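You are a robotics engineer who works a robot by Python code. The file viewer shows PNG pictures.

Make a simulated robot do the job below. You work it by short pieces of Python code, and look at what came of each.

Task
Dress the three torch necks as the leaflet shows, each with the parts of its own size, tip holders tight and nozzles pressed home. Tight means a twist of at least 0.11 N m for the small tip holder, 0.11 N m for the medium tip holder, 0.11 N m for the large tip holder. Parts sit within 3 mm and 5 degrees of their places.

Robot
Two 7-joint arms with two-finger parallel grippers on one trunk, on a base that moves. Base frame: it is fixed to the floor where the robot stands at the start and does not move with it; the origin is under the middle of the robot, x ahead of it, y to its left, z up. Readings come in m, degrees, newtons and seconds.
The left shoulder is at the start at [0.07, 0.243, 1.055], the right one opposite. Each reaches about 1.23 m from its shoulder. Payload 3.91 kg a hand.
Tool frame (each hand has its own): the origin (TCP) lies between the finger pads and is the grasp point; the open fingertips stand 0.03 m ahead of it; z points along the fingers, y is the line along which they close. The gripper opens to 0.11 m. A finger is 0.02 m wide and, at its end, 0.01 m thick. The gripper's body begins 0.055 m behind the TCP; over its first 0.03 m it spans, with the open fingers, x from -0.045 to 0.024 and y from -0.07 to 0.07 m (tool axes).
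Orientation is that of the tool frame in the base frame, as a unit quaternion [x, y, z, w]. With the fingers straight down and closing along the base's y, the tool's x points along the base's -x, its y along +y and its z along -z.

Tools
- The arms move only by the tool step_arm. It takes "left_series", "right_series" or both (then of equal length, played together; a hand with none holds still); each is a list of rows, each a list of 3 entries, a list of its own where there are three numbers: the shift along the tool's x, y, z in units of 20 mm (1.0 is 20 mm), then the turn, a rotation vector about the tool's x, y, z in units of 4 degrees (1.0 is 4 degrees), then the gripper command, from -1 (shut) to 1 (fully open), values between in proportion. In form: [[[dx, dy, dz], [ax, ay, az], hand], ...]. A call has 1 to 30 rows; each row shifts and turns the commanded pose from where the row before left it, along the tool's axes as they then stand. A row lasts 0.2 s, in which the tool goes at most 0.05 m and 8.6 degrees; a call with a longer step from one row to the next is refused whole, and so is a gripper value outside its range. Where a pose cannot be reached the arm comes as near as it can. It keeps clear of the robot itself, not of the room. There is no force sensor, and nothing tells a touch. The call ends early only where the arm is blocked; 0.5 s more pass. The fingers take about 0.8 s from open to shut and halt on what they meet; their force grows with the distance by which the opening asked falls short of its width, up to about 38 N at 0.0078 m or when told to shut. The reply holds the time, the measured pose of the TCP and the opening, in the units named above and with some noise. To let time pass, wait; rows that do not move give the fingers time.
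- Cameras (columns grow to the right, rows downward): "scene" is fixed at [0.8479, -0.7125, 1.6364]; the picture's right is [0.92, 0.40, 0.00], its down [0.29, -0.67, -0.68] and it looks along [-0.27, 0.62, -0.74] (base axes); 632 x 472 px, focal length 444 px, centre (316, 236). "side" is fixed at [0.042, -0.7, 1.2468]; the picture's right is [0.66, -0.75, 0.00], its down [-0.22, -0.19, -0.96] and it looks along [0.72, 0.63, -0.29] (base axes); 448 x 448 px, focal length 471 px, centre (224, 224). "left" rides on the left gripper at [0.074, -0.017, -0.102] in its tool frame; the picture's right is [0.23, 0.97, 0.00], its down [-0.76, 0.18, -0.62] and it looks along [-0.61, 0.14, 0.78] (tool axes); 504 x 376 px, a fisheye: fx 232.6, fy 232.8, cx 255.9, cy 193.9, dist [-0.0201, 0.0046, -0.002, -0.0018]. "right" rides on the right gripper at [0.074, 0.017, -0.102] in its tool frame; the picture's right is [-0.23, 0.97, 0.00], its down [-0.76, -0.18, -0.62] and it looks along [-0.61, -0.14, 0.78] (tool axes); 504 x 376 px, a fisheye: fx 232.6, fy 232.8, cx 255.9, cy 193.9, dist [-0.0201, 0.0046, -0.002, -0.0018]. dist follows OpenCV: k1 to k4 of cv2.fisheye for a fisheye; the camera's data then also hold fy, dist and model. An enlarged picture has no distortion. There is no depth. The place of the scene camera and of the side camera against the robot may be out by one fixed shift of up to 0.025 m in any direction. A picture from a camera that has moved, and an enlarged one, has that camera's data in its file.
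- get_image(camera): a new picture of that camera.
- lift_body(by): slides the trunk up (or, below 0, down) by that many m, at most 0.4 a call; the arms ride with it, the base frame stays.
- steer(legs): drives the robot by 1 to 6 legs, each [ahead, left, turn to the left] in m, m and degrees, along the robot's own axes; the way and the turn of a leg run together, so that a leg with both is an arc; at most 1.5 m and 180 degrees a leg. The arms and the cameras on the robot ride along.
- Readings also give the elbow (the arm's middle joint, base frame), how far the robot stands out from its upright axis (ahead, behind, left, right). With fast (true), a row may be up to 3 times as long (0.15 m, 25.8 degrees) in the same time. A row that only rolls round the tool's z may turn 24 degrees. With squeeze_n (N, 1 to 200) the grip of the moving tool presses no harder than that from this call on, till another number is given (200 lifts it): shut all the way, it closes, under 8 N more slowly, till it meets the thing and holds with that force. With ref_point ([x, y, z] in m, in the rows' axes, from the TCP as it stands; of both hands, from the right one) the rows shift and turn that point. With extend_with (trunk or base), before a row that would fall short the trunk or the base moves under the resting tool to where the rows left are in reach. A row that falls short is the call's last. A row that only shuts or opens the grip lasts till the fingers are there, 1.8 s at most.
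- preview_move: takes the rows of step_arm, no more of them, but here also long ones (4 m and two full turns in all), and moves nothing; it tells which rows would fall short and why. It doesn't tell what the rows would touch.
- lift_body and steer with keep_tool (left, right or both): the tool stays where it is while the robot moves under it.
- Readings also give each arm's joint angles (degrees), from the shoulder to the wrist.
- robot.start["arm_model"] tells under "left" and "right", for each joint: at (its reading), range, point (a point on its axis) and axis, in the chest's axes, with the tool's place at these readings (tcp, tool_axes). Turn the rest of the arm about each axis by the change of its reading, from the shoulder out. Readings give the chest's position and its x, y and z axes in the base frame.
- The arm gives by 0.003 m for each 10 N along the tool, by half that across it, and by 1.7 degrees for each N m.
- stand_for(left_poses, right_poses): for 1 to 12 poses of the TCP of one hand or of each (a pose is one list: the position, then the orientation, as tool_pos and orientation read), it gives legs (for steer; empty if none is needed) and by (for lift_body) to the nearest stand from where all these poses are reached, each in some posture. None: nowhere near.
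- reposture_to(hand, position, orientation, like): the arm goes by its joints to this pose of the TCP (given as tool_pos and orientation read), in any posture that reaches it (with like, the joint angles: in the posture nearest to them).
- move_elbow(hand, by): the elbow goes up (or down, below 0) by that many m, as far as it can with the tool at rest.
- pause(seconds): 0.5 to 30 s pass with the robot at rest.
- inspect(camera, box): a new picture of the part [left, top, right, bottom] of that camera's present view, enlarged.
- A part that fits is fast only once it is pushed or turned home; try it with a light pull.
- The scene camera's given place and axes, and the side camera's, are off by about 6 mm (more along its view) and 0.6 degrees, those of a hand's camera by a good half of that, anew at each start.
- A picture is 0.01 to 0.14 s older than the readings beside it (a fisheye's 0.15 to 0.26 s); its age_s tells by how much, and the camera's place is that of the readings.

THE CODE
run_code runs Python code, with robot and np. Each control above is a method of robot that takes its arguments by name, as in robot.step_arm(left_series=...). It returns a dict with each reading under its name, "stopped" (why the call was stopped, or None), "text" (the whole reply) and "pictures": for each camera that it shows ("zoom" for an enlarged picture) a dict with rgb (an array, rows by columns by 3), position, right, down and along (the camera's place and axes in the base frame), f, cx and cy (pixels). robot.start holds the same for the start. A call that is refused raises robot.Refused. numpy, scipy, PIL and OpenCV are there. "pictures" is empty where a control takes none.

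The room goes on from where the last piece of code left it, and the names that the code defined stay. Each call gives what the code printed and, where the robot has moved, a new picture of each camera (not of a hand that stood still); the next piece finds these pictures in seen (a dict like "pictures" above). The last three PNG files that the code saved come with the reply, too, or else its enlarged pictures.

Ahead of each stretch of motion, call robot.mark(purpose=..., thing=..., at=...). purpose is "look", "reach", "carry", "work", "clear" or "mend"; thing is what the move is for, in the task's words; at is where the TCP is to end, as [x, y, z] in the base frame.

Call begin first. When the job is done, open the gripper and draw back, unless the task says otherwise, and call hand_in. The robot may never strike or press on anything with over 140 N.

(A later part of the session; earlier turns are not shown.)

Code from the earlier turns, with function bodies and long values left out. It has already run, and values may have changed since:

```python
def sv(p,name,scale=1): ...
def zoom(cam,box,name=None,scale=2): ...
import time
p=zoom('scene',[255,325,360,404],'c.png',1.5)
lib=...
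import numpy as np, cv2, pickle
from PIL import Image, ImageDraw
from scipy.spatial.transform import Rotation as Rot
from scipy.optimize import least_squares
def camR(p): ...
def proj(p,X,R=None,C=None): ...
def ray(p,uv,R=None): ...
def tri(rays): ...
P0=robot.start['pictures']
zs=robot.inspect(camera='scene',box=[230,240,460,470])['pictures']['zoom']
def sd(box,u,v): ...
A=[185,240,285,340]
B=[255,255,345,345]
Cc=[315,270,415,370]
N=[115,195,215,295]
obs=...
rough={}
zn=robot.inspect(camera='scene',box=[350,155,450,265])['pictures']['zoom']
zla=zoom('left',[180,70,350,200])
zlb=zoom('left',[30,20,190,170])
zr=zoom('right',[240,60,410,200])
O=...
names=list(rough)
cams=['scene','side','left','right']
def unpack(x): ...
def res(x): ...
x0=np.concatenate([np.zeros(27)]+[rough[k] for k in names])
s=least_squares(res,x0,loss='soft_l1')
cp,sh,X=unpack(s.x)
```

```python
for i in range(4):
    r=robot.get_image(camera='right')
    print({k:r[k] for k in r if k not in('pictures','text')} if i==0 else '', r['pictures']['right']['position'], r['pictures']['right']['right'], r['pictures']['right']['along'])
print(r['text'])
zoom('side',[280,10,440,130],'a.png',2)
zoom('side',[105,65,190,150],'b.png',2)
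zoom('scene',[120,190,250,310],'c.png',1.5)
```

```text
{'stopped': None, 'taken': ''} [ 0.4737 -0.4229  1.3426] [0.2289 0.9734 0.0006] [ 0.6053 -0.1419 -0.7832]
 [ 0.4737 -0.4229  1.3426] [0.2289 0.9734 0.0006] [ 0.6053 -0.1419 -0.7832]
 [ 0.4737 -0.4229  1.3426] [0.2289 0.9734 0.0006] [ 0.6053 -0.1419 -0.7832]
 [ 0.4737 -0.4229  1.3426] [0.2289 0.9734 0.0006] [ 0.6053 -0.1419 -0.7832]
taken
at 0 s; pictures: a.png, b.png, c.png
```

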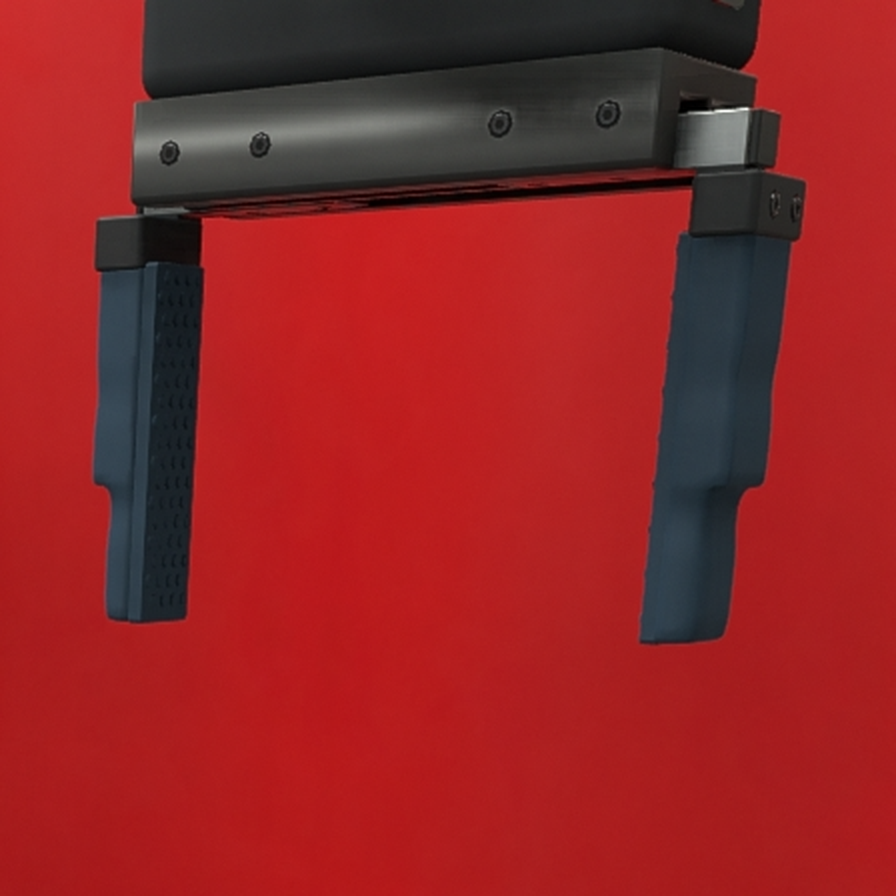

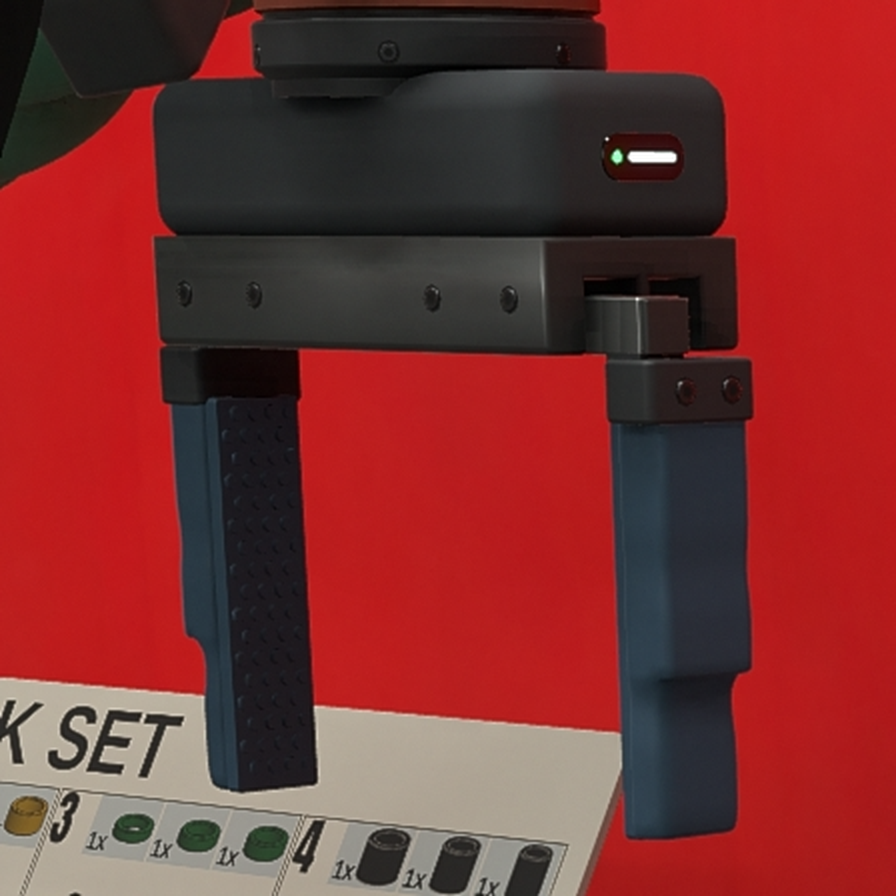

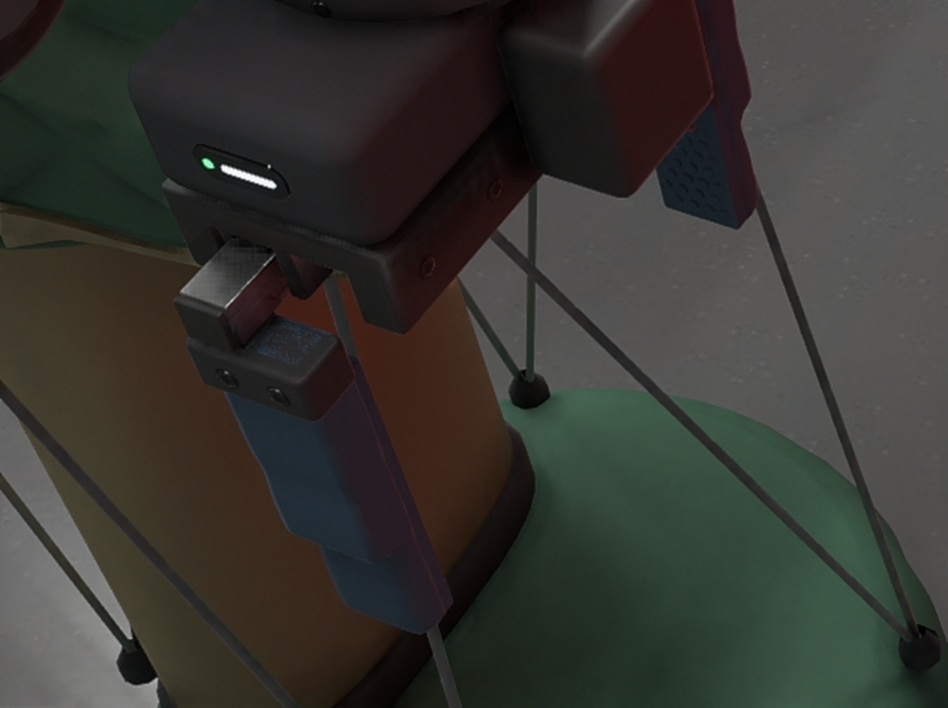

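```python
lib=r'''
# ---- camera corrections: CAL[cam]=(dC(3),rotvec(3)); fixed cams in base axes, hand cams in camera axes
def corr(p,cal):
    c=p['cam']; R=camR(p); C=np.asarray(p['position'],float); v=cal[c]
    if c in('scene','side'): return Rot.from_rotvec(v[3:]).as_matrix()@R, C+v[:3]
    return R@Rot.from_rotvec(v[3:]).as_matrix(), C+R@v[:3]
def cproj(p,X,cal=None):
    R,C=corr(p,cal or CAL); return proj(p,X,R,C)
def cray(p,uv,cal=None):
    R,C=corr(p,cal or CAL); return C,ray(p,uv,R)
def onz(p,uv,z):
    C,d=cray(p,uv); return C+d*((z-C[2])/d[...,2])[...,None] if np.ndim(uv)>1 else C+d*((z-C[2])/d[2])
SIZE={'scene':(632,472),'side':(448,448),'left':(504,376),'right':(504,376)}
def base_pic(cam):
    p=robot.get_image(camera=cam)['pictures'][cam]; p['cam']=cam; return p
def look(cam,X,half=None,bp=None):
    if bp is None: bp=base_pic(cam)
    u,v=cproj(bp,X); W,H=SIZE[cam]
    if not(0<u<W and 0<v<H): return None
    if half is None: half={'scene':39,'side':37,'left':36,'right':36}[cam]
    hx=half*(632/472 if cam=='scene' else 1); hy=half
    u=min(max(u,hx),W-hx); v=min(max(v,hy),H-hy)
    p=robot.inspect(camera=cam,box=[int(round(u-hx)),int(round(v-hy)),int(round(u+hx)),int(round(v+hy))])['pictures']['zoom']; p['cam']=cam
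    return p
# ---- shapes: origin at top centre, z up.  returns polygon (r,z), circle list, silhouette list
def shape(kind,d):
    if kind=='tube':
        ro,ri,h=d
        return [(ri,0),(ro,0),(ro,-h),(ri,-h)],[(ro,0),(ri,0),(ro,-h)],[((ro,0),(ro,-h))]
    if kind=='noz':
        rt,ri,ro,lt,h=d
        return [(ri,0),(rt,0),(ro,-lt),(ro,-h),(ri,-h)],[(rt,0),(ri,0),(ro,-h)],[((rt,0),(ro,-lt)),((ro,-lt),(ro,-h))]
    if kind=='hld':
        ro,ri,l,rs,h=d
        return [(ri,0),(ro,0),(ro,-l),(rs,-l),(rs,-h),(ri,-h)],[(ro,0),(ri,0)],[((ro,0),(ro,-l))]
    if kind=='tip':
        rt,ro,lt,l=d[:4]
        return [(0,0),(rt,0),(ro,-lt),(ro,-l),(0,-l)],[(rt,0),(ro,-l)],[((rt,0),(ro,-lt)),((ro,-lt),(ro,-l))]
    if kind=='neck':
        r0,z1,r1,z2,r2,z3,r3,z4,r4,z5,r5,z6=d
        poly=[(0,0),(r0,0),(r0,-z1),(r1,-z1),(r1,-z2),(r2,-z2),(r2,-z3),(r3,-z3),(r3,-z4),(r4,-z4),(r4,-z5),(r5,-z5),(r5,-z6),(0,-z6)]
        return poly,[(r0,0),(r1,-z1),(r1,-z2),(r2,-z2),(r2,-z3),(r3,-z3),(r3,-z4),(r4,-z5),(r5,-z5),(r5,-z6)],[((r0,0),(r0,-z1)),((r1,-z1),(r1,-z2)),((r2,-z2),(r2,-z3)),((r3,-z3),(r3,-z4)),((r4,-z4),(r4,-z5)),((r5,-z5),(r5,-z6))]
def inpoly(poly,r,z):
    P=np.array(poly); ins=np.zeros(r.shape,bool)
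    for i in range(len(P)):
        a=P[i]; b=P[(i+1)%len(P)]
        if a[1]==b[1]: continue
        c=((a[1]>z)!=(b[1]>z))&(r<(b[0]-a[0])*(z-a[1])/(b[1]-a[1])+a[0])
        ins^=c
    return ins
def oR(o):
    t=o.get('tilt',(0,0)); return Rot.from_rotvec([-t[1],t[0],0]).as_matrix()   # tilt = lean of the top toward +x,+y
def samples(o,step=0.0012):
    poly,cs,ss=shape(o['kind'],o['d']); S=[]
    for i,(r,z) in enumerate(cs):
        n=int(np.clip(2*np.pi*r/step,16,72))
        S+=[(0,i,2*np.pi*k/n) for k in range(n)]
    for i,(a,b) in enumerate(ss):
        L=abs(a[1]-b[1]); n=int(np.clip(L/step,2,30)); m=min(0.3,0.0012/L)
        for t in np.linspace(m,1-m,n): S+=[(1,i,t),(2,i,t)]
    return np.array(S)
def pts3(o,S,C):
    poly,cs,ss=shape(o['kind'],o['d']); R=oR(o); c=(C-o['p'])@R
    X=np.zeros((len(S),3)); T=np.zeros((len(S),3))
    m=S[:,0]==0; cs=np.array(cs); q=cs[S[m,1].astype(int)]; a=S[m,2]
    X[m]=np.stack([q[:,0]*np.cos(a),q[:,0]*np.sin(a),q[:,1]],1); T[m]=np.stack([-np.sin(a),np.cos(a),0*a],1)
    m=~m
    if m.any():
        ss=np.array(ss); q=ss[S[m,1].astype(int)]; t=S[m,2]; sg=np.where(S[m,0]==1,1,-1)
        r=q[:,0,0]*(1-t)+q[:,1,0]*t; z=q[:,0,1]*(1-t)+q[:,1,1]*t; k=(q[:,1,0]-q[:,0,0])/(q[:,1,1]-q[:,0,1])
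        a=np.arctan2(c[1],c[0])+sg*np.arccos(np.clip((r+k*(c[2]-z))/np.hypot(c[0],c[1]),-1,1))
        X[m]=np.stack([r*np.cos(a),r*np.sin(a),z],1); T[m]=np.stack([k*np.cos(a),k*np.sin(a),1+0*a],1)
    return X@R.T+o['p'],T@R.T
def hidden(X,C,objs,me=None,margin=0.0):
    d=C-X; d/=np.linalg.norm(d,axis=1,keepdims=True); hid=np.zeros(len(X),bool)
    ts=np.concatenate([np.arange(0.0006,0.03,0.0005),np.arange(0.03,0.2,0.001)])
    Q=X[:,None,:]+d[:,None,:]*ts[None,:,None]
    for o in objs:
        if o.get('kind')=='box':
            L=(Q-o['p'])@o['R']; hid|=(np.abs(L)<o['h']).all(-1).any(1); continue
        if np.min(np.hypot(Q[::4,::4,0]-o['p'][0],Q[::4,::4,1]-o['p'][1]))>0.03: continue
        L=(Q-o['p'])@oR(o); r=np.hypot(L[...,0],L[...,1]); poly=shape(o['kind'],o['d'])[0]
        if o is me: hid|=(inpoly(poly,r+0.00005,L[...,2])&inpoly(poly,np.abs(r-0.00005),L[...,2])).any(1)
        else: hid|=(inpoly(poly,r,L[...,2])|inpoly(poly,np.abs(r-margin),L[...,2]-margin)).any(1)
    return hid
def prep(p):
    if 'g' not in p:
        im=p['rgb'].astype(np.float32); p['g']=cv2.GaussianBlur(im,(0,0),0.7)
    return p['g']
def samp(g,uv):
    return cv2.remap(g,(uv[...,0]-0.5).astype(np.float32),(uv[...,1]-0.5).astype(np.float32),cv2.INTER_CUBIC,borderMode=cv2.BORDER_REPLICATE)
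def model2d(p,o,S,R,C):
    X,T=pts3(o,S,C); uv=proj(p,X,R,C); t=proj(p,X+T*1e-5,R,C)-uv; t/=np.linalg.norm(t,axis=1,keepdims=True)+1e-12
    return X,uv,t
def visible(p,o,others=(),cal=None,sel=None):
    R,C=corr(p,cal or CAL); S=samples(o)
    if sel is not None: S=S[sel(S)]
    X,uv,t=model2d(p,o,S,R,C); H,W=p['rgb'].shape[:2]
    ok=(uv[:,0]>4)&(uv[:,0]<W-4)&(uv[:,1]>4)&(uv[:,1]<H-4)
    if ok.any(): ok[ok]=~hidden(X[ok],C,[o]+[q for q in others if q is not o],o,0.0006)
    return S[ok],X[ok],uv[ok],t[ok],C
def edges(p,o,rng,others=(),cal=None,thr=2.0,sel=None):
    S,X,uv,t,C=visible(p,o,others,cal,sel)
    if len(S)<3: return None
    R,_=corr(p,cal or CAL)
    mpp=np.mean((X-C)@R[:,2])/p['f']; rp=max(rng/mpp,1.6)
    n=np.stack([-t[:,1],t[:,0]],1); s=np.arange(-rp-1,rp+1.01,0.25); g=prep(p)
    pr=sum(samp(g,uv[:,None,:]+n[:,None,:]*s[None,:,None]+t[:,None,:]*k) for k in(-1.5,0,1.5))/3
    gr=np.linalg.norm(pr[:,4:]-pr[:,:-4],axis=-1); s=s[2:-2]
    pk=np.zeros_like(gr,bool); pk[:,1:-1]=(gr[:,1:-1]>=gr[:,:-2])&(gr[:,1:-1]>gr[:,2:])
    sc=np.where(pk&(gr>thr),np.sqrt(gr)*np.exp(-0.5*(s/(0.7*rp))**2),0); j=sc.argmax(1); i=np.arange(len(S)); ok=sc[i,j]>0
    j=np.clip(j,1,len(s)-2); a,b,c=gr[i,j-1],gr[i,j],gr[i,j+1]; off=s[j]+0.25*0.5*(a-c)/(a-2*b+c-1e-9)
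    if ok.sum()<3: return None
    return dict(p=p,o=o,S=S[ok],uv=(uv+n*off[:,None])[ok],n=n[ok],w=np.clip(b[ok]/12,0.3,1),mpp=mpp)
def eres(e,o=None,cal=None,RC=None):
    R,C=RC or corr(e['p'],cal or CAL); X,T=pts3(o or e['o'],e['S'],C)
    return ((proj(e['p'],X,R,C)-e['uv'])*e['n']).sum(1)*e['w']
def overlay(p,objs,ctr=None,half=None,size=330,E=(),others=(),label=''):
    H,W=p['rgb'].shape[:2]
    if ctr is None: u,v=W/2,H/2; hp=min(W,H)/2
    else:
        R,C=corr(p,CAL); u,v=proj(p,ctr,R,C); hp=half*p['f']/((ctr-C)@R[:,2])
    k=size/(2*hp); M=np.array([[k,0,-(u-hp)*k+0.5*k-0.5],[0,k,-(v-hp)*k+0.5*k-0.5]])
    im=cv2.warpAffine(p['rgb'],M,(size,size),flags=cv2.INTER_CUBIC)
    for o in objs:
        S,X,uv,t,C=visible(p,o,list(objs)+list(others))
        for q in (uv-[u-hp,v-hp])*k: cv2.circle(im,(int((q[0]-.5)*16),int((q[1]-.5)*16)),12,(0,255,255),-1,cv2.LINE_AA,4)
    for e in E:
        if e and e['p'] is p:
            for q in (e['uv']-[u-hp,v-hp])*k: cv2.circle(im,(int((q[0]-.5)*16),int((q[1]-.5)*16)),10,(255,0,255),-1,cv2.LINE_AA,4)
    if label: cv2.putText(im,label,(4,14),0,0.45,(255,255,255),1,cv2.LINE_AA)
    return im
def sheet(ims,ncol,name):
    h,w=ims[0].shape[:2]; nr=-(-len(ims)//ncol); S=np.zeros((nr*h,ncol*w,3),np.uint8)
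    for i,m in enumerate(ims): S[i//ncol*h:i//ncol*h+h,i%ncol*w:i%ncol*w+w]=m
    Image.fromarray(S).save(name)
'''
open('lib1.py','w').write(lib); exec(lib)
CAL={}
for c in cams:
    if c in('scene','side'): CAL[c]=np.concatenate([cp[c][:3]+sh,cp[c][3:]])
    else:
        R=camR(P0[c]); CAL[c]=np.concatenate([cp[c][:3]@R,cp[c][3:]@R])
mm=lambda *a: np.array(a,float)/1000
D={'ringS':('tube',mm(12.5,9.5,9)),'ringM':('tube',mm(14.5,10.5,9)),'ringL':('tube',mm(17,12.5,9)),
'grnS':('tube',mm(7.5,5.3,4)),'grnM':('tube',mm(9,6.3,4)),'grnL':('tube',mm(11,8,4)),
'slvS':('tube',mm(7.5,5.3,14)),'slvM':('tube',mm(9.5,6.5,14)),'slvL':('tube',mm(11.5,8,14)),
'difS':('tube',mm(7.5,5.6,15)),'difM':('tube',mm(9.5,7.5,15)),'difL':('tube',mm(11.5,9,15)),
'hldS':('hld',mm(5.2,2.7,16,8,24)),'hldM':('hld',mm(6.6,3.2,16,10,24)),'hldL':('hld',mm(8,4.2,16,12,24)),
'tipS':('tip',mm(1.8,4.2,8,25)),'tipM':('tip',mm(2.2,5.2,8,25)),'tipL':('tip',mm(3,7,8,25)),
'nozS':('noz',mm(6.8,5.3,10,18,86)),'nozM':('noz',mm(8,6.5,12,18,86)),'nozL':('noz',mm(10,8.3,15,18,86)),
'neckS':('neck',mm(2.3,10,5,32,8.5,55,12.5,60,8.5,85,17,97)),'neckM':('neck',mm(3,10,6.3,32,10,55,14.5,60,10,85,17,97)),'neckL':('neck',mm(3.6,10,7.5,32,12,55,17,60,12,85,17,97))}
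OB={k:dict(name=k,kind=D[k][0],d=D[k][1].copy(),p=X[k].copy()) for k in D}
BP={c:base_pic(c) for c in cams}
PIC0={}
t0=time.time()
for k,o in OB.items():
    for c in cams:
        hh={'noz':0.043,'neck':0.045}.get(o['kind'],0.008)
        PIC0[k,c]=look(c,o['p']-[0,0,hh],bp=BP[c])
print(time.time()-t0)
pickle.dump(PIC0,open('pic0.pkl','wb'))
ims=[overlay(PIC0[k,c],[OB[k]],OB[k]['p']-[0,0,0.047],0.058,440) for c in('side','scene') for k in('neckS','neckM','neckL')]
sheet(ims,3,'a.png')
ims=[overlay(PIC0[k,c],[OB[k]],OB[k]['p']-[0,0,0.006],0.022,220,label=k+c) for k in('ringS','ringL','grnM','slvL','difM','hldM','tipM') for c in cams if PIC0[k,c] is not None]
sheet(ims,8,'b.png')
```

```text
111.32762026786804
at 0 s; pictures: a.png, b.png
```

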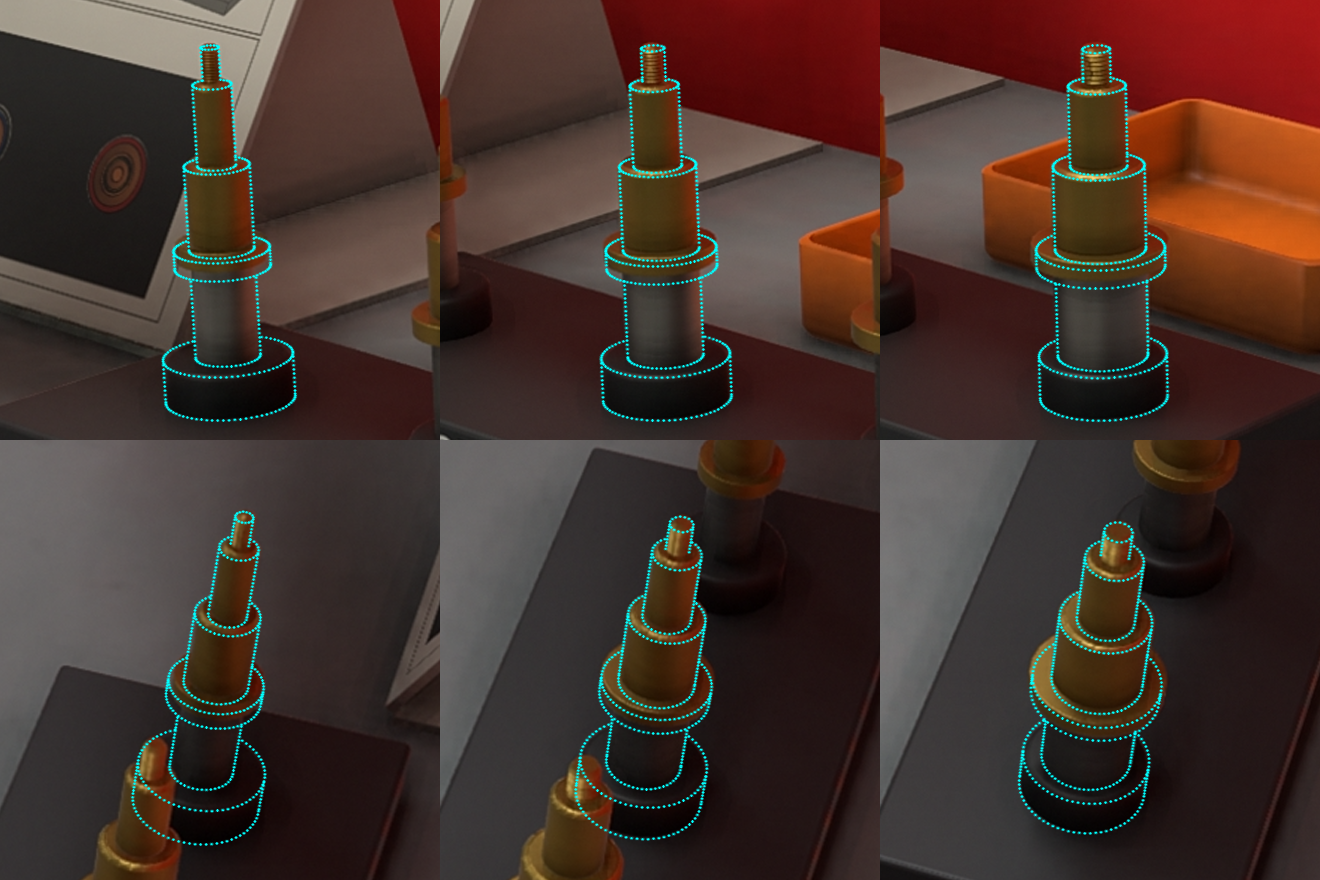

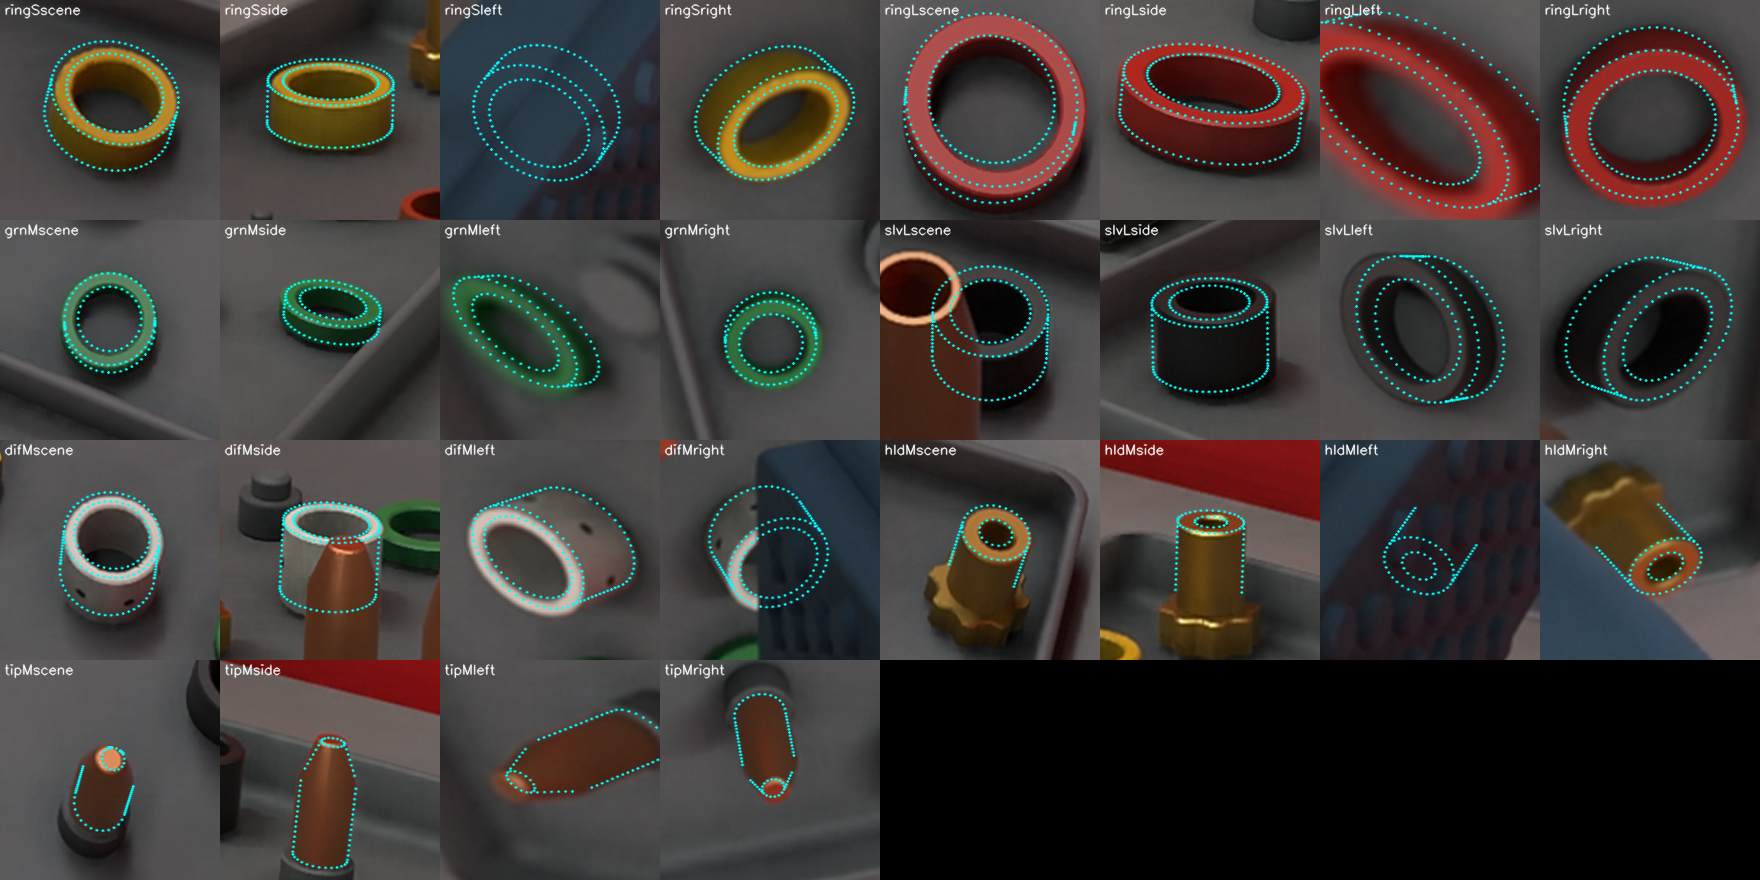

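```python
lib=r'''
def finger_boxes(pos,q,w,m=0.001):
    R=Rot.from_quat(q).as_matrix(); pos=np.asarray(pos); B=[]
    for s in(1,-1):
        B.append(dict(kind='box',R=R,p=pos+R@[0,s*(w/2+0.005),0.015],h=np.array([0.010,0.005,0.015])+m))
        B.append(dict(kind='box',R=R,p=pos+R@[0,s*(w/2+0.007),-0.025],h=np.array([0.0115,0.007,0.03])+m))
    B.append(dict(kind='box',R=R,p=pos+R@[0,0,-0.08],h=np.array([0.024,0.062,0.025])+m))
    return B
class GN:
    """small sparse Gauss-Newton: blocks of named arrays, factors as closures"""
    def __init__(s): s.V={}; s.F=[]
    def var(s,name,arr,eps=1e-6,free=None): s.V[name]=(arr,eps,list(range(len(arr))) if free is None else list(free))
    def fac(s,names,f,robust=None): s.F.append(([n for n in names if n in s.V],f,robust))
    def solve(s,it=4):
        idx={}; n=0
        for k,(a,e,fr) in s.V.items(): idx[k]=np.arange(n,n+len(fr)); n+=len(fr)
        for _ in range(it):
            H=np.eye(n)*1e-3; g=np.zeros(n)
            for names,f,rb in s.F:
                if not names: continue
                r=np.atleast_1d(f()); J=[]; I=np.concatenate([idx[k] for k in names]).astype(int)
                for k in names:
                    a,e,fr=s.V[k]
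                    for j in fr:
                        a[j]+=e; J.append((np.atleast_1d(f())-r)/e); a[j]-=e
                if not J: continue
                J=np.array(J).T; w=np.ones(len(r)) if rb is None else 1/(1+(r/rb)**2)
                H[np.ix_(I,I)]+=J.T@(J*w[:,None]); g[I]+=J.T@(w*r)
            dx=-np.linalg.solve(H,g)
            for k,(a,e,fr) in s.V.items(): a[fr]+=dx[idx[k]]
        s.cov=np.linalg.inv(H); s.idx=idx
    def sd(s,k): return np.sqrt(np.diag(s.cov)[s.idx[k]])
'''
open('lib2.py','w').write(lib); exec(lib)
S0=robot.start
FB0=finger_boxes(S0['left_tool_pos'],S0['left_orientation'],0.11)+finger_boxes(S0['right_tool_pos'],S0['right_orientation'],0.11)
floor=np.array([0.851]); 
def bundle0(rng,it=2):
    E=[]
    for (k,c),p in PIC0.items():
        if p is None: continue
        if c=='left' and OB[k]['p'][1]<-0.33: continue
        e=edges(p,OB[k],rng,list(OB.values())+(FB0 if c in('left','right') else []))
        if e: E.append(e)
    G=GN()
    for c in cams:
        G.var(c,CAL[c])
        if c in('left','right'): G.fac([c],lambda c=c:CAL[c]/np.r_[[0.003]*3,[0.004]*3])
        else: G.fac([c],lambda c=c:CAL[c][3:]/0.008)
    G.fac(['scene','side'],lambda:(CAL['scene'][:3]-CAL['side'][:3])/0.007)
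    G.var('floor',floor)
    for k,o in OB.items():
        G.var(k+'p',o['p']); G.var(k+'d',o['d']); G.fac([k+'d'],lambda o=o,k=k:(o['d']-D[k][1])/0.002)
        if o['kind'] in('tube','noz'): G.fac([k+'p',k+'d','floor'],lambda o=o:(o['p'][2]-o['d'][-1]-floor[0])/0.0002)
        if k[-1]!='M': G.fac([k+'p',k[:-1]+'Mp'],lambda o=o,k=k:(o['p'][2]-OB[k[:-1]+'M']['p'][2])/0.0001,3)
    for e in E:
        k=e['o']['name']; G.fac([k+'p',k+'d',e['p']['cam']],lambda e=e:eres(e)/1.0,0.6)
    G.solve(it); return E,G
t0=time.time()
for rng in(0.002,0.0015,0.001,0.0007):
    E,G=bundle0(rng); print(rng,np.median(np.abs(np.concatenate([eres(e) for e in E]))),time.time()-t0)
for c in cams: print(c,CAL[c][:3]*1000,np.degrees(CAL[c][3:]),G.sd(c)[:3]*1000)
print(floor)
for k,o in OB.items(): print(k,o['p'],np.round(o['d']*1000,2))
ims=[overlay(PIC0[k,c],[OB[k]],OB[k]['p']-[0,0,0.047],0.058,440) for c in('side','scene') for k in('neckS','neckM','neckL')]
sheet(ims,3,'a.png')
ims=[overlay(PIC0[k,c],[OB[k]],OB[k]['p']-[0,0,0.006],0.022,220,label=k+c,others=list(OB.values())) for k in OB if OB[k]['kind'] in('tube','hld','tip') for c in ('scene','side','right') if PIC0[k,c] is not None]
sheet(ims[:27],9,'b.png'); sheet(ims[27:],9,'c.png')
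```

```text
0.002 0.5001985076219992 6.7064292430877686
0.0015 0.33808427271453306 10.109893798828125
0.001 0.270107093072551 13.252365827560425
0.0007 0.2478772213401012 16.49467134475708
scene [-19.4875  -0.4611  -8.6195] [ 0.0602  0.6217 -0.4883] [2.4882 2.3366 0.9636]
side [-11.6428   3.6152 -10.7352] [ 0.2456 -0.0802 -0.0817] [2.5012 2.4961 0.4763]
left [-2.5558 -2.3326  1.5063] [-0.113   0.1694 -0.0088] [2.1498 1.7466 1.3881]
right [ 2.6798 -2.1638  2.1806] [0.1581 0.2528 0.065 ] [2.1417 1.7529 1.432 ]
[0.8513]
ringS [ 0.8085 -0.1305  0.8607] [11.73  8.6   9.07]
ringM [ 0.7757 -0.3401  0.8607] [14.43 10.67  9.29]
ringL [ 0.7693 -0.4258  0.8607] [17.81 12.96  9.18]
grnS [ 0.6674 -0.3652  0.8557] [7.47 5.61 4.56]
grnM [ 0.7099 -0.4522  0.8557] [9.33 6.72 4.4 ]
grnL [ 0.7698 -0.2905  0.8557] [11.57  8.03  4.57]
slvS [ 0.6652 -0.2766  0.8674] [ 7.76  5.56 15.97]
slvM [ 0.845  -0.3849  0.8674] [ 9.5   6.69 16.07]
slvL [ 0.6124 -0.1373  0.8675] [11.81  8.15 16.12]
difS [ 0.5872 -0.293   0.8675] [ 7.78  5.8  15.95]
difM [ 0.7348 -0.2886  0.8674] [ 9.65  7.09 15.88]
difL [ 0.8253 -0.3365  0.8675] [11.86  8.64 15.95]
hldS [ 0.6995 -0.2781  0.8763] [ 5.31  2.89 16.    8.   24.  ]
hldM [ 0.8482 -0.1332  0.8764] [ 6.62  3.28 16.   10.   24.  ]
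hldL [ 0.6166 -0.43    0.8765] [ 7.98  4.64 16.   12.   24.  ]
tipS [ 0.6914 -0.1546  0.8854] [ 2.15  4.41  8.73 25.28]
tipM [ 0.8252 -0.4194  0.8854] [ 2.77  5.52  8.76 25.61]
tipL [ 0.6945 -0.315   0.8854] [ 3.4   6.8   8.39 26.04]
nozS [ 0.6197 -0.2897  0.9381] [ 7.03  5.48 10.38 20.51 87.08]
nozM [ 0.6178 -0.1907  0.9381] [ 8.38  6.83 12.34 20.31 87.12]
nozL [ 0.6216 -0.3887  0.9381] [ 9.97  8.46 14.65 20.08 87.07]
neckS [0.6863 0.1598 0.9604] [ 2.36  9.99  5.   31.33  8.16 52.82 11.75 57.04  8.16 83.51 16.68 95.51]
neckM [0.6896 0.0658 0.9603] [ 2.88  9.62  6.15 31.02 10.08 52.2  14.62 56.69 10.04 84.1  16.55 95.44]
neckL [ 0.6928 -0.0282  0.9602] [ 3.82  9.52  7.54 31.   12.35 52.02 17.96 56.71 12.37 83.89 16.64 95.39]
at 0 s; pictures: a.png, b.png, c.png
```

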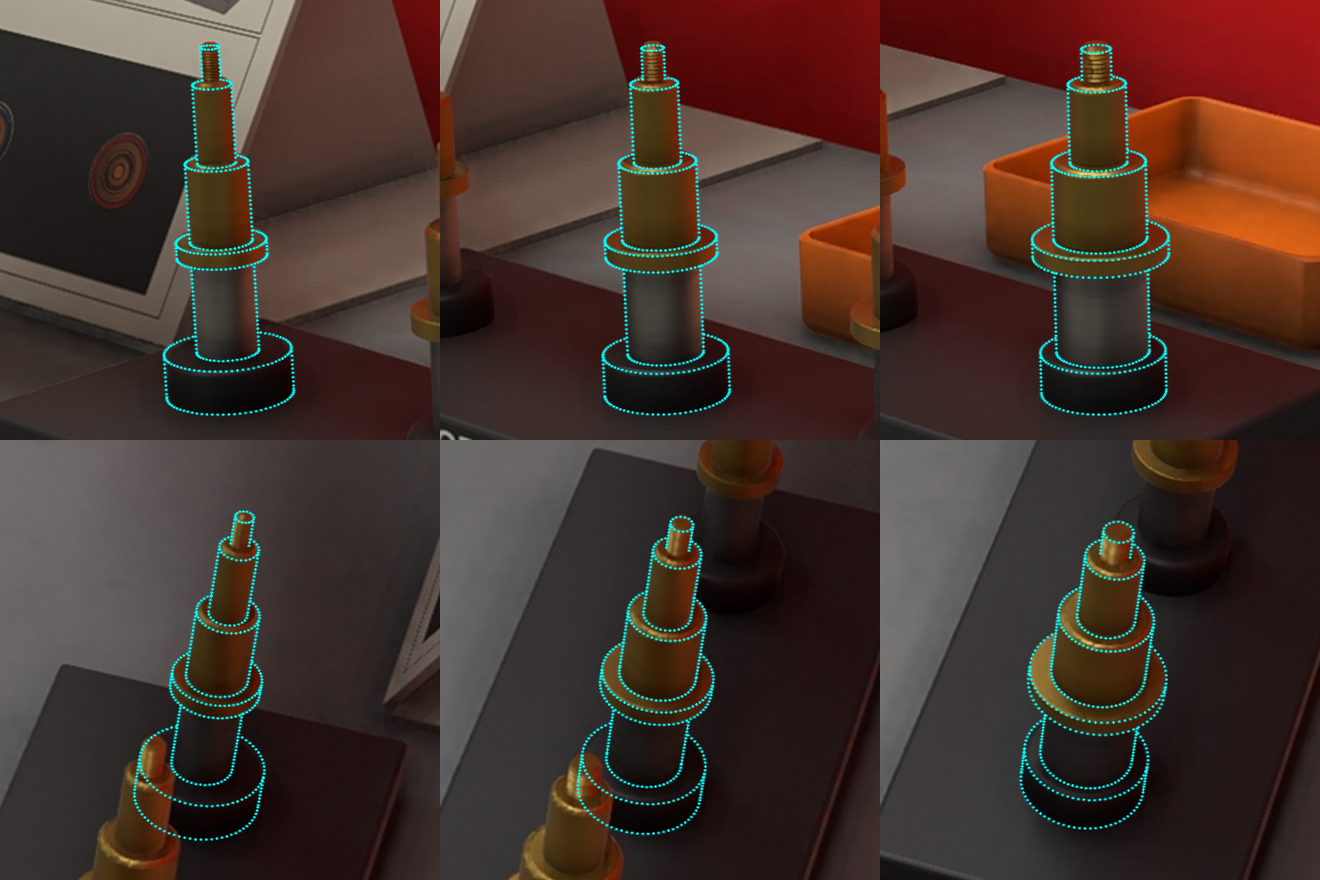

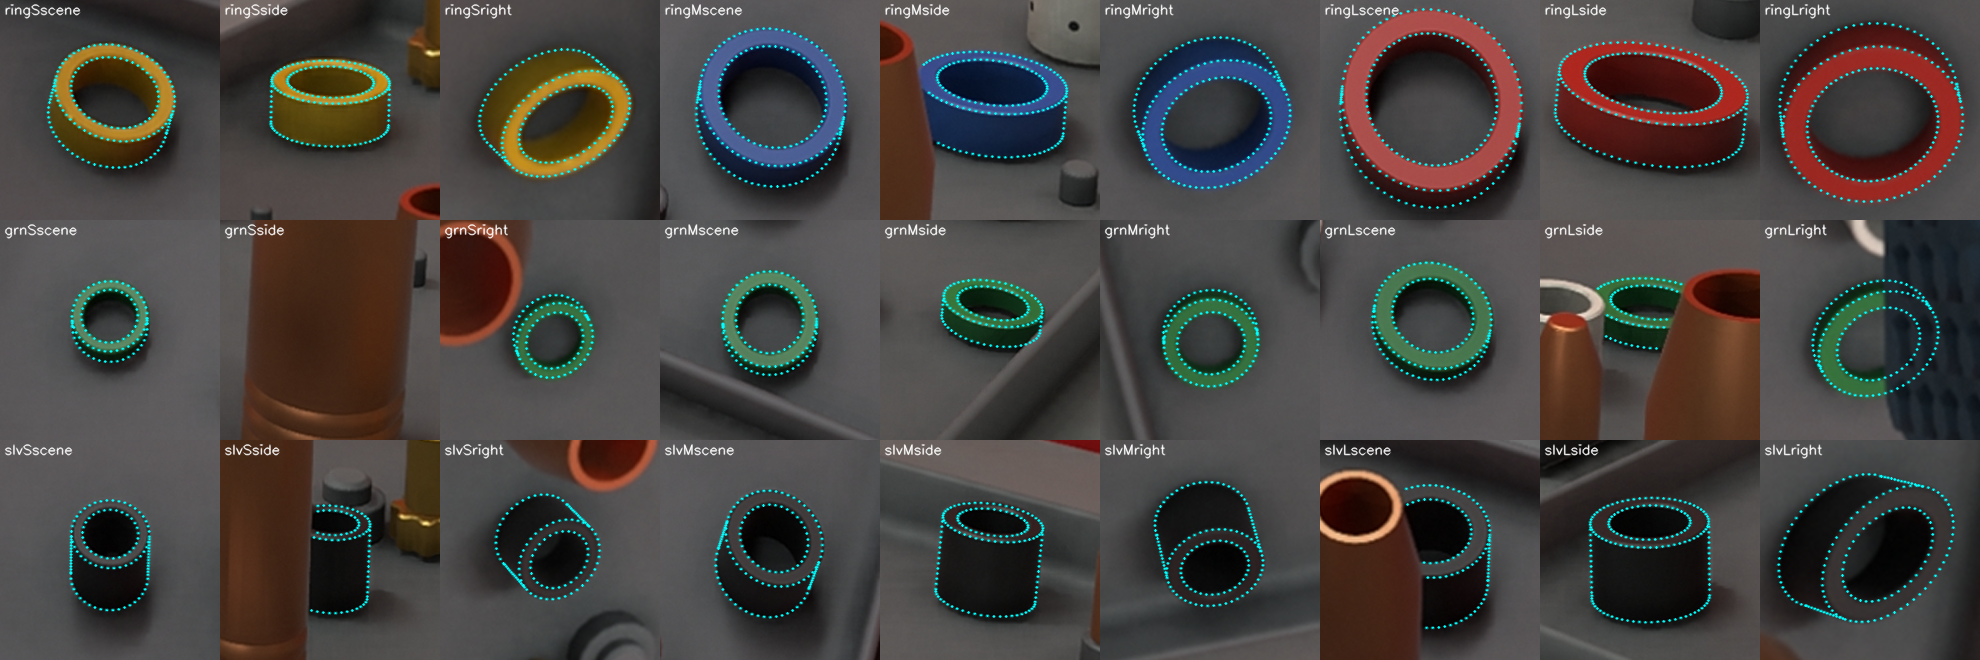

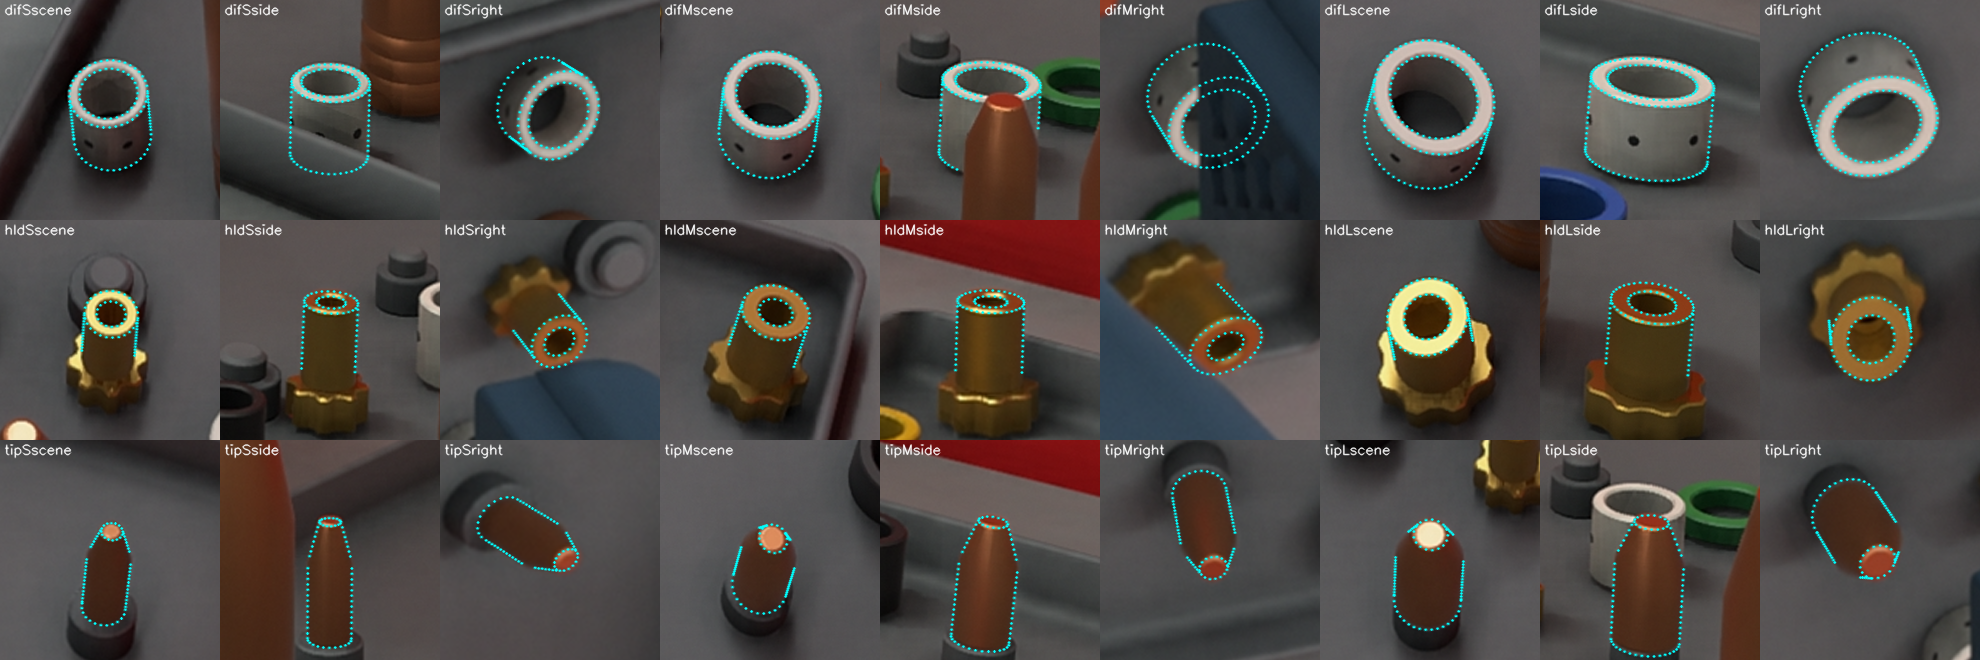

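```python
zs['cam']='scene'; zr['cam']='right'; zlb['cam']='left'; zla['cam']='left'
def T2(*a): 
    X,e=tri([cray(p,uv) for p,uv in a]); return X,np.round(np.array(e)*1000,1)
# tray corners (rim top)
print('c1',T2((zs,(260,30)),(zr,np.array((896,180))/2),(zlb,np.array((854,606))/2)))
print('c2',T2((zs,(106,328)),(zr,np.array((16,420))/2),(zlb,np.array((107,404))/2)))
print('c3',T2((zs,(442,463)),(zr,np.array((146,912))/2)))
print('c4',T2((zs,(526,108)),(zr,np.array((772,795))/2)))
for n,uv in dict(p1=(256,329),p2=(381,199),p3=(318,177),s1=(411,116),s2=(278,277),s3=(346,302)).items(): print(n,onz(zs,np.array(uv,float),0.860))
za=zoom('side',[35,115,175,255]); za['cam']='side'
BPs=BP['scene']
print('leaf br',T2((za,(290,404)),(BPs,(421,180))))
print('leaf tr',T2((za,(411,62)),(BPs,(513,104))))
# gripper geometry of left hand in tool frame
Rl=Rot.from_quat(S0['left_orientation']).as_matrix(); pl=np.array(S0['left_tool_pos'])
def drawtool(p,pos,R,pts,name,sc=2):
    im=cv2.resize(p['rgb'],None,fx=sc,fy=sc,interpolation=cv2.INTER_CUBIC)
    for q in pts:
        u,v=cproj(p,pos+R@np.array(q))*sc; cv2.circle(im,(int(u),int(v)),2,(0,255,255),-1)
    Image.fromarray(im).save(name)
pts=[(sx*0.01,sy*yy,0.03) for sx in(1,-1) for sy in(1,-1) for yy in(0.055,0.065)]+[(x,y,z) for x in(0.024,-0.024) for y in(0.06,-0.06) for z in(-0.055,-0.085)]+[(0.074,-0.017,-0.102),(0,0,0)]
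z1=zoom('side',[85,35,195,150]); z1['cam']='side'; drawtool(z1,pl,Rl,pts,'a.png')
z2=zoom('scene',[315,20,445,155]); z2['cam']='scene'; drawtool(z2,pl,Rl,pts,'b.png',1.7)
Rr=Rot.from_quat(S0['right_orientation']).as_matrix(); pr=np.array(S0['right_tool_pos'])
z3=zoom('side',[280,0,440,130]); z3['cam']='side'; drawtool(z3,pr,Rr,pts,'c.png')
```

```text
c1 (array([ 0.5689, -0.1096,  0.8599]), array([0. , 1.2, 1.2]))
c2 (array([ 0.5764, -0.4702,  0.861 ]), array([1.2, 1.2, 0.9]))
c3 (array([ 0.8697, -0.4644,  0.86  ]), array([1.9, 1.9]))
c4 (array([ 0.8615, -0.1055,  0.8649]), array([0.4, 0.4]))
p1 [ 0.6963 -0.4212  0.86  ]
p2 [ 0.7567 -0.26    0.86  ]
p3 [ 0.6933 -0.2605  0.86  ]
s1 [ 0.7559 -0.157   0.86  ]
s2 [ 0.696  -0.3702  0.86  ]
s3 [ 0.7594 -0.3687  0.86  ]
leaf br (array([0.7224, 0.2392, 0.8554]), array([2.2, 2.2]))
leaf tr (array([0.8801, 0.2556, 1.1093]), array([0.8, 0.8]))
at 0 s; pictures: a.png, b.png, c.png
```

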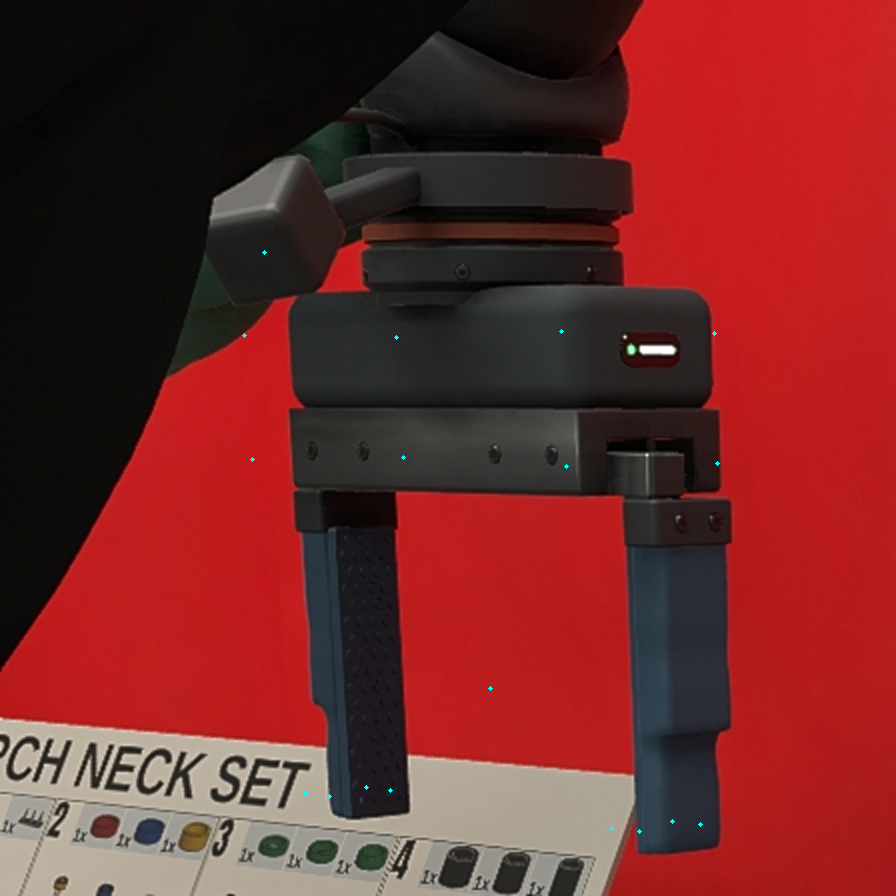

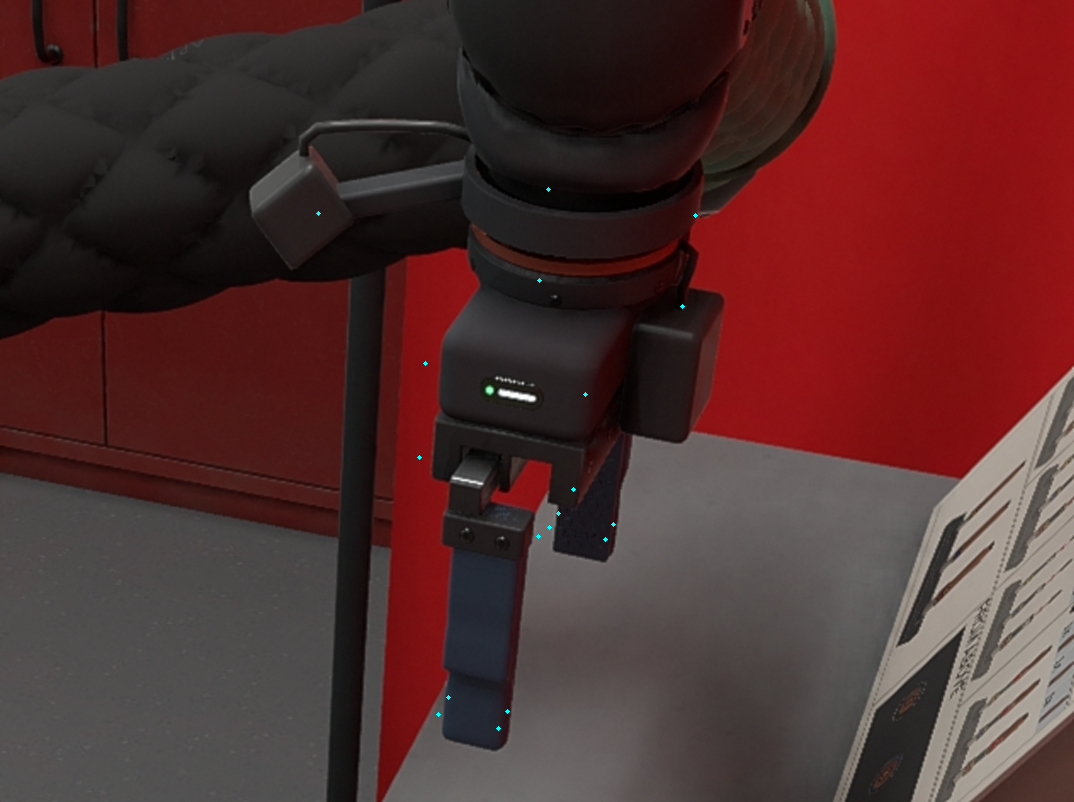

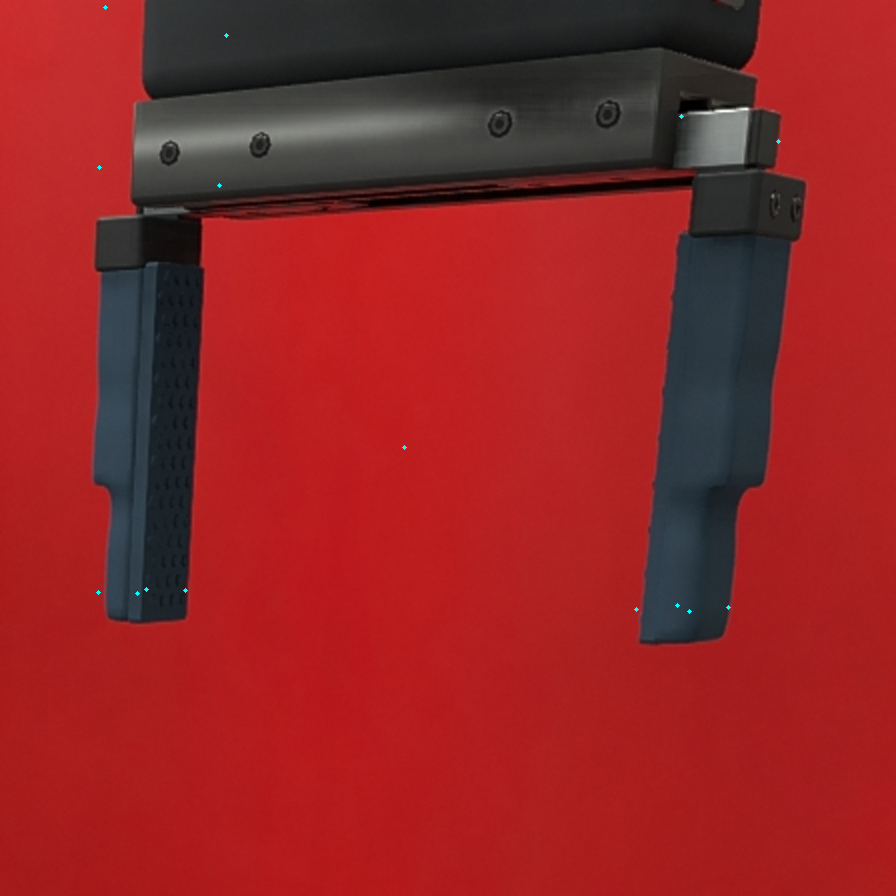

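```python
FT={}
for hand,pos,R in(('left',pl,Rl),('right',pr,Rr)):
    for s in(1,-1):
        for c in('scene','side',hand):
            FT[hand,s,c]=look(c,pos+R@[0,s*0.057,0.03 if c==hand else 0.034],bp=BP[c])
def crop(p,ctr,half,size=480,grid=True,gain=1.0,label=''):
    R,C=corr(p,CAL); u,v=proj(p,ctr,R,C); hp=int(half*p['f']/((ctr-C)@R[:,2])); u=int(u); v=int(v)
    k=size/(2*hp); M=np.array([[k,0,-(u-hp)*k+0.5*k-0.5],[0,k,-(v-hp)*k+0.5*k-0.5]])
    im=cv2.warpAffine(p['rgb'],M,(size,size),flags=cv2.INTER_CUBIC)
    im=(255*(im/255.)**(1/gain)).astype(np.uint8)
    if label: cv2.putText(im,label,(4,14),0,0.45,(255,255,255),1,cv2.LINE_AA)
    return im,(u-hp,v-hp,k)
CR={}
for c,name in(('side','a.png'),('scene','b.png'),('hand','c.png')):
    ims=[]
    for hand,pos,R in(('left',pl,Rl),('right',pr,Rr)):
        for s in(1,-1):
            cc=hand if c=='hand' else c
            im,CR[hand,s,cc]=crop(FT[hand,s,cc],pos+R@[0,s*0.057,0.026 if c=='hand' else 0.031],0.02,500,gain=1.6,label=f'{hand}{s}{cc}'); ims.append(im)
    sheet(ims,2,name)
```

```text
at 0 s; pictures: a.png, b.png, c.png
```

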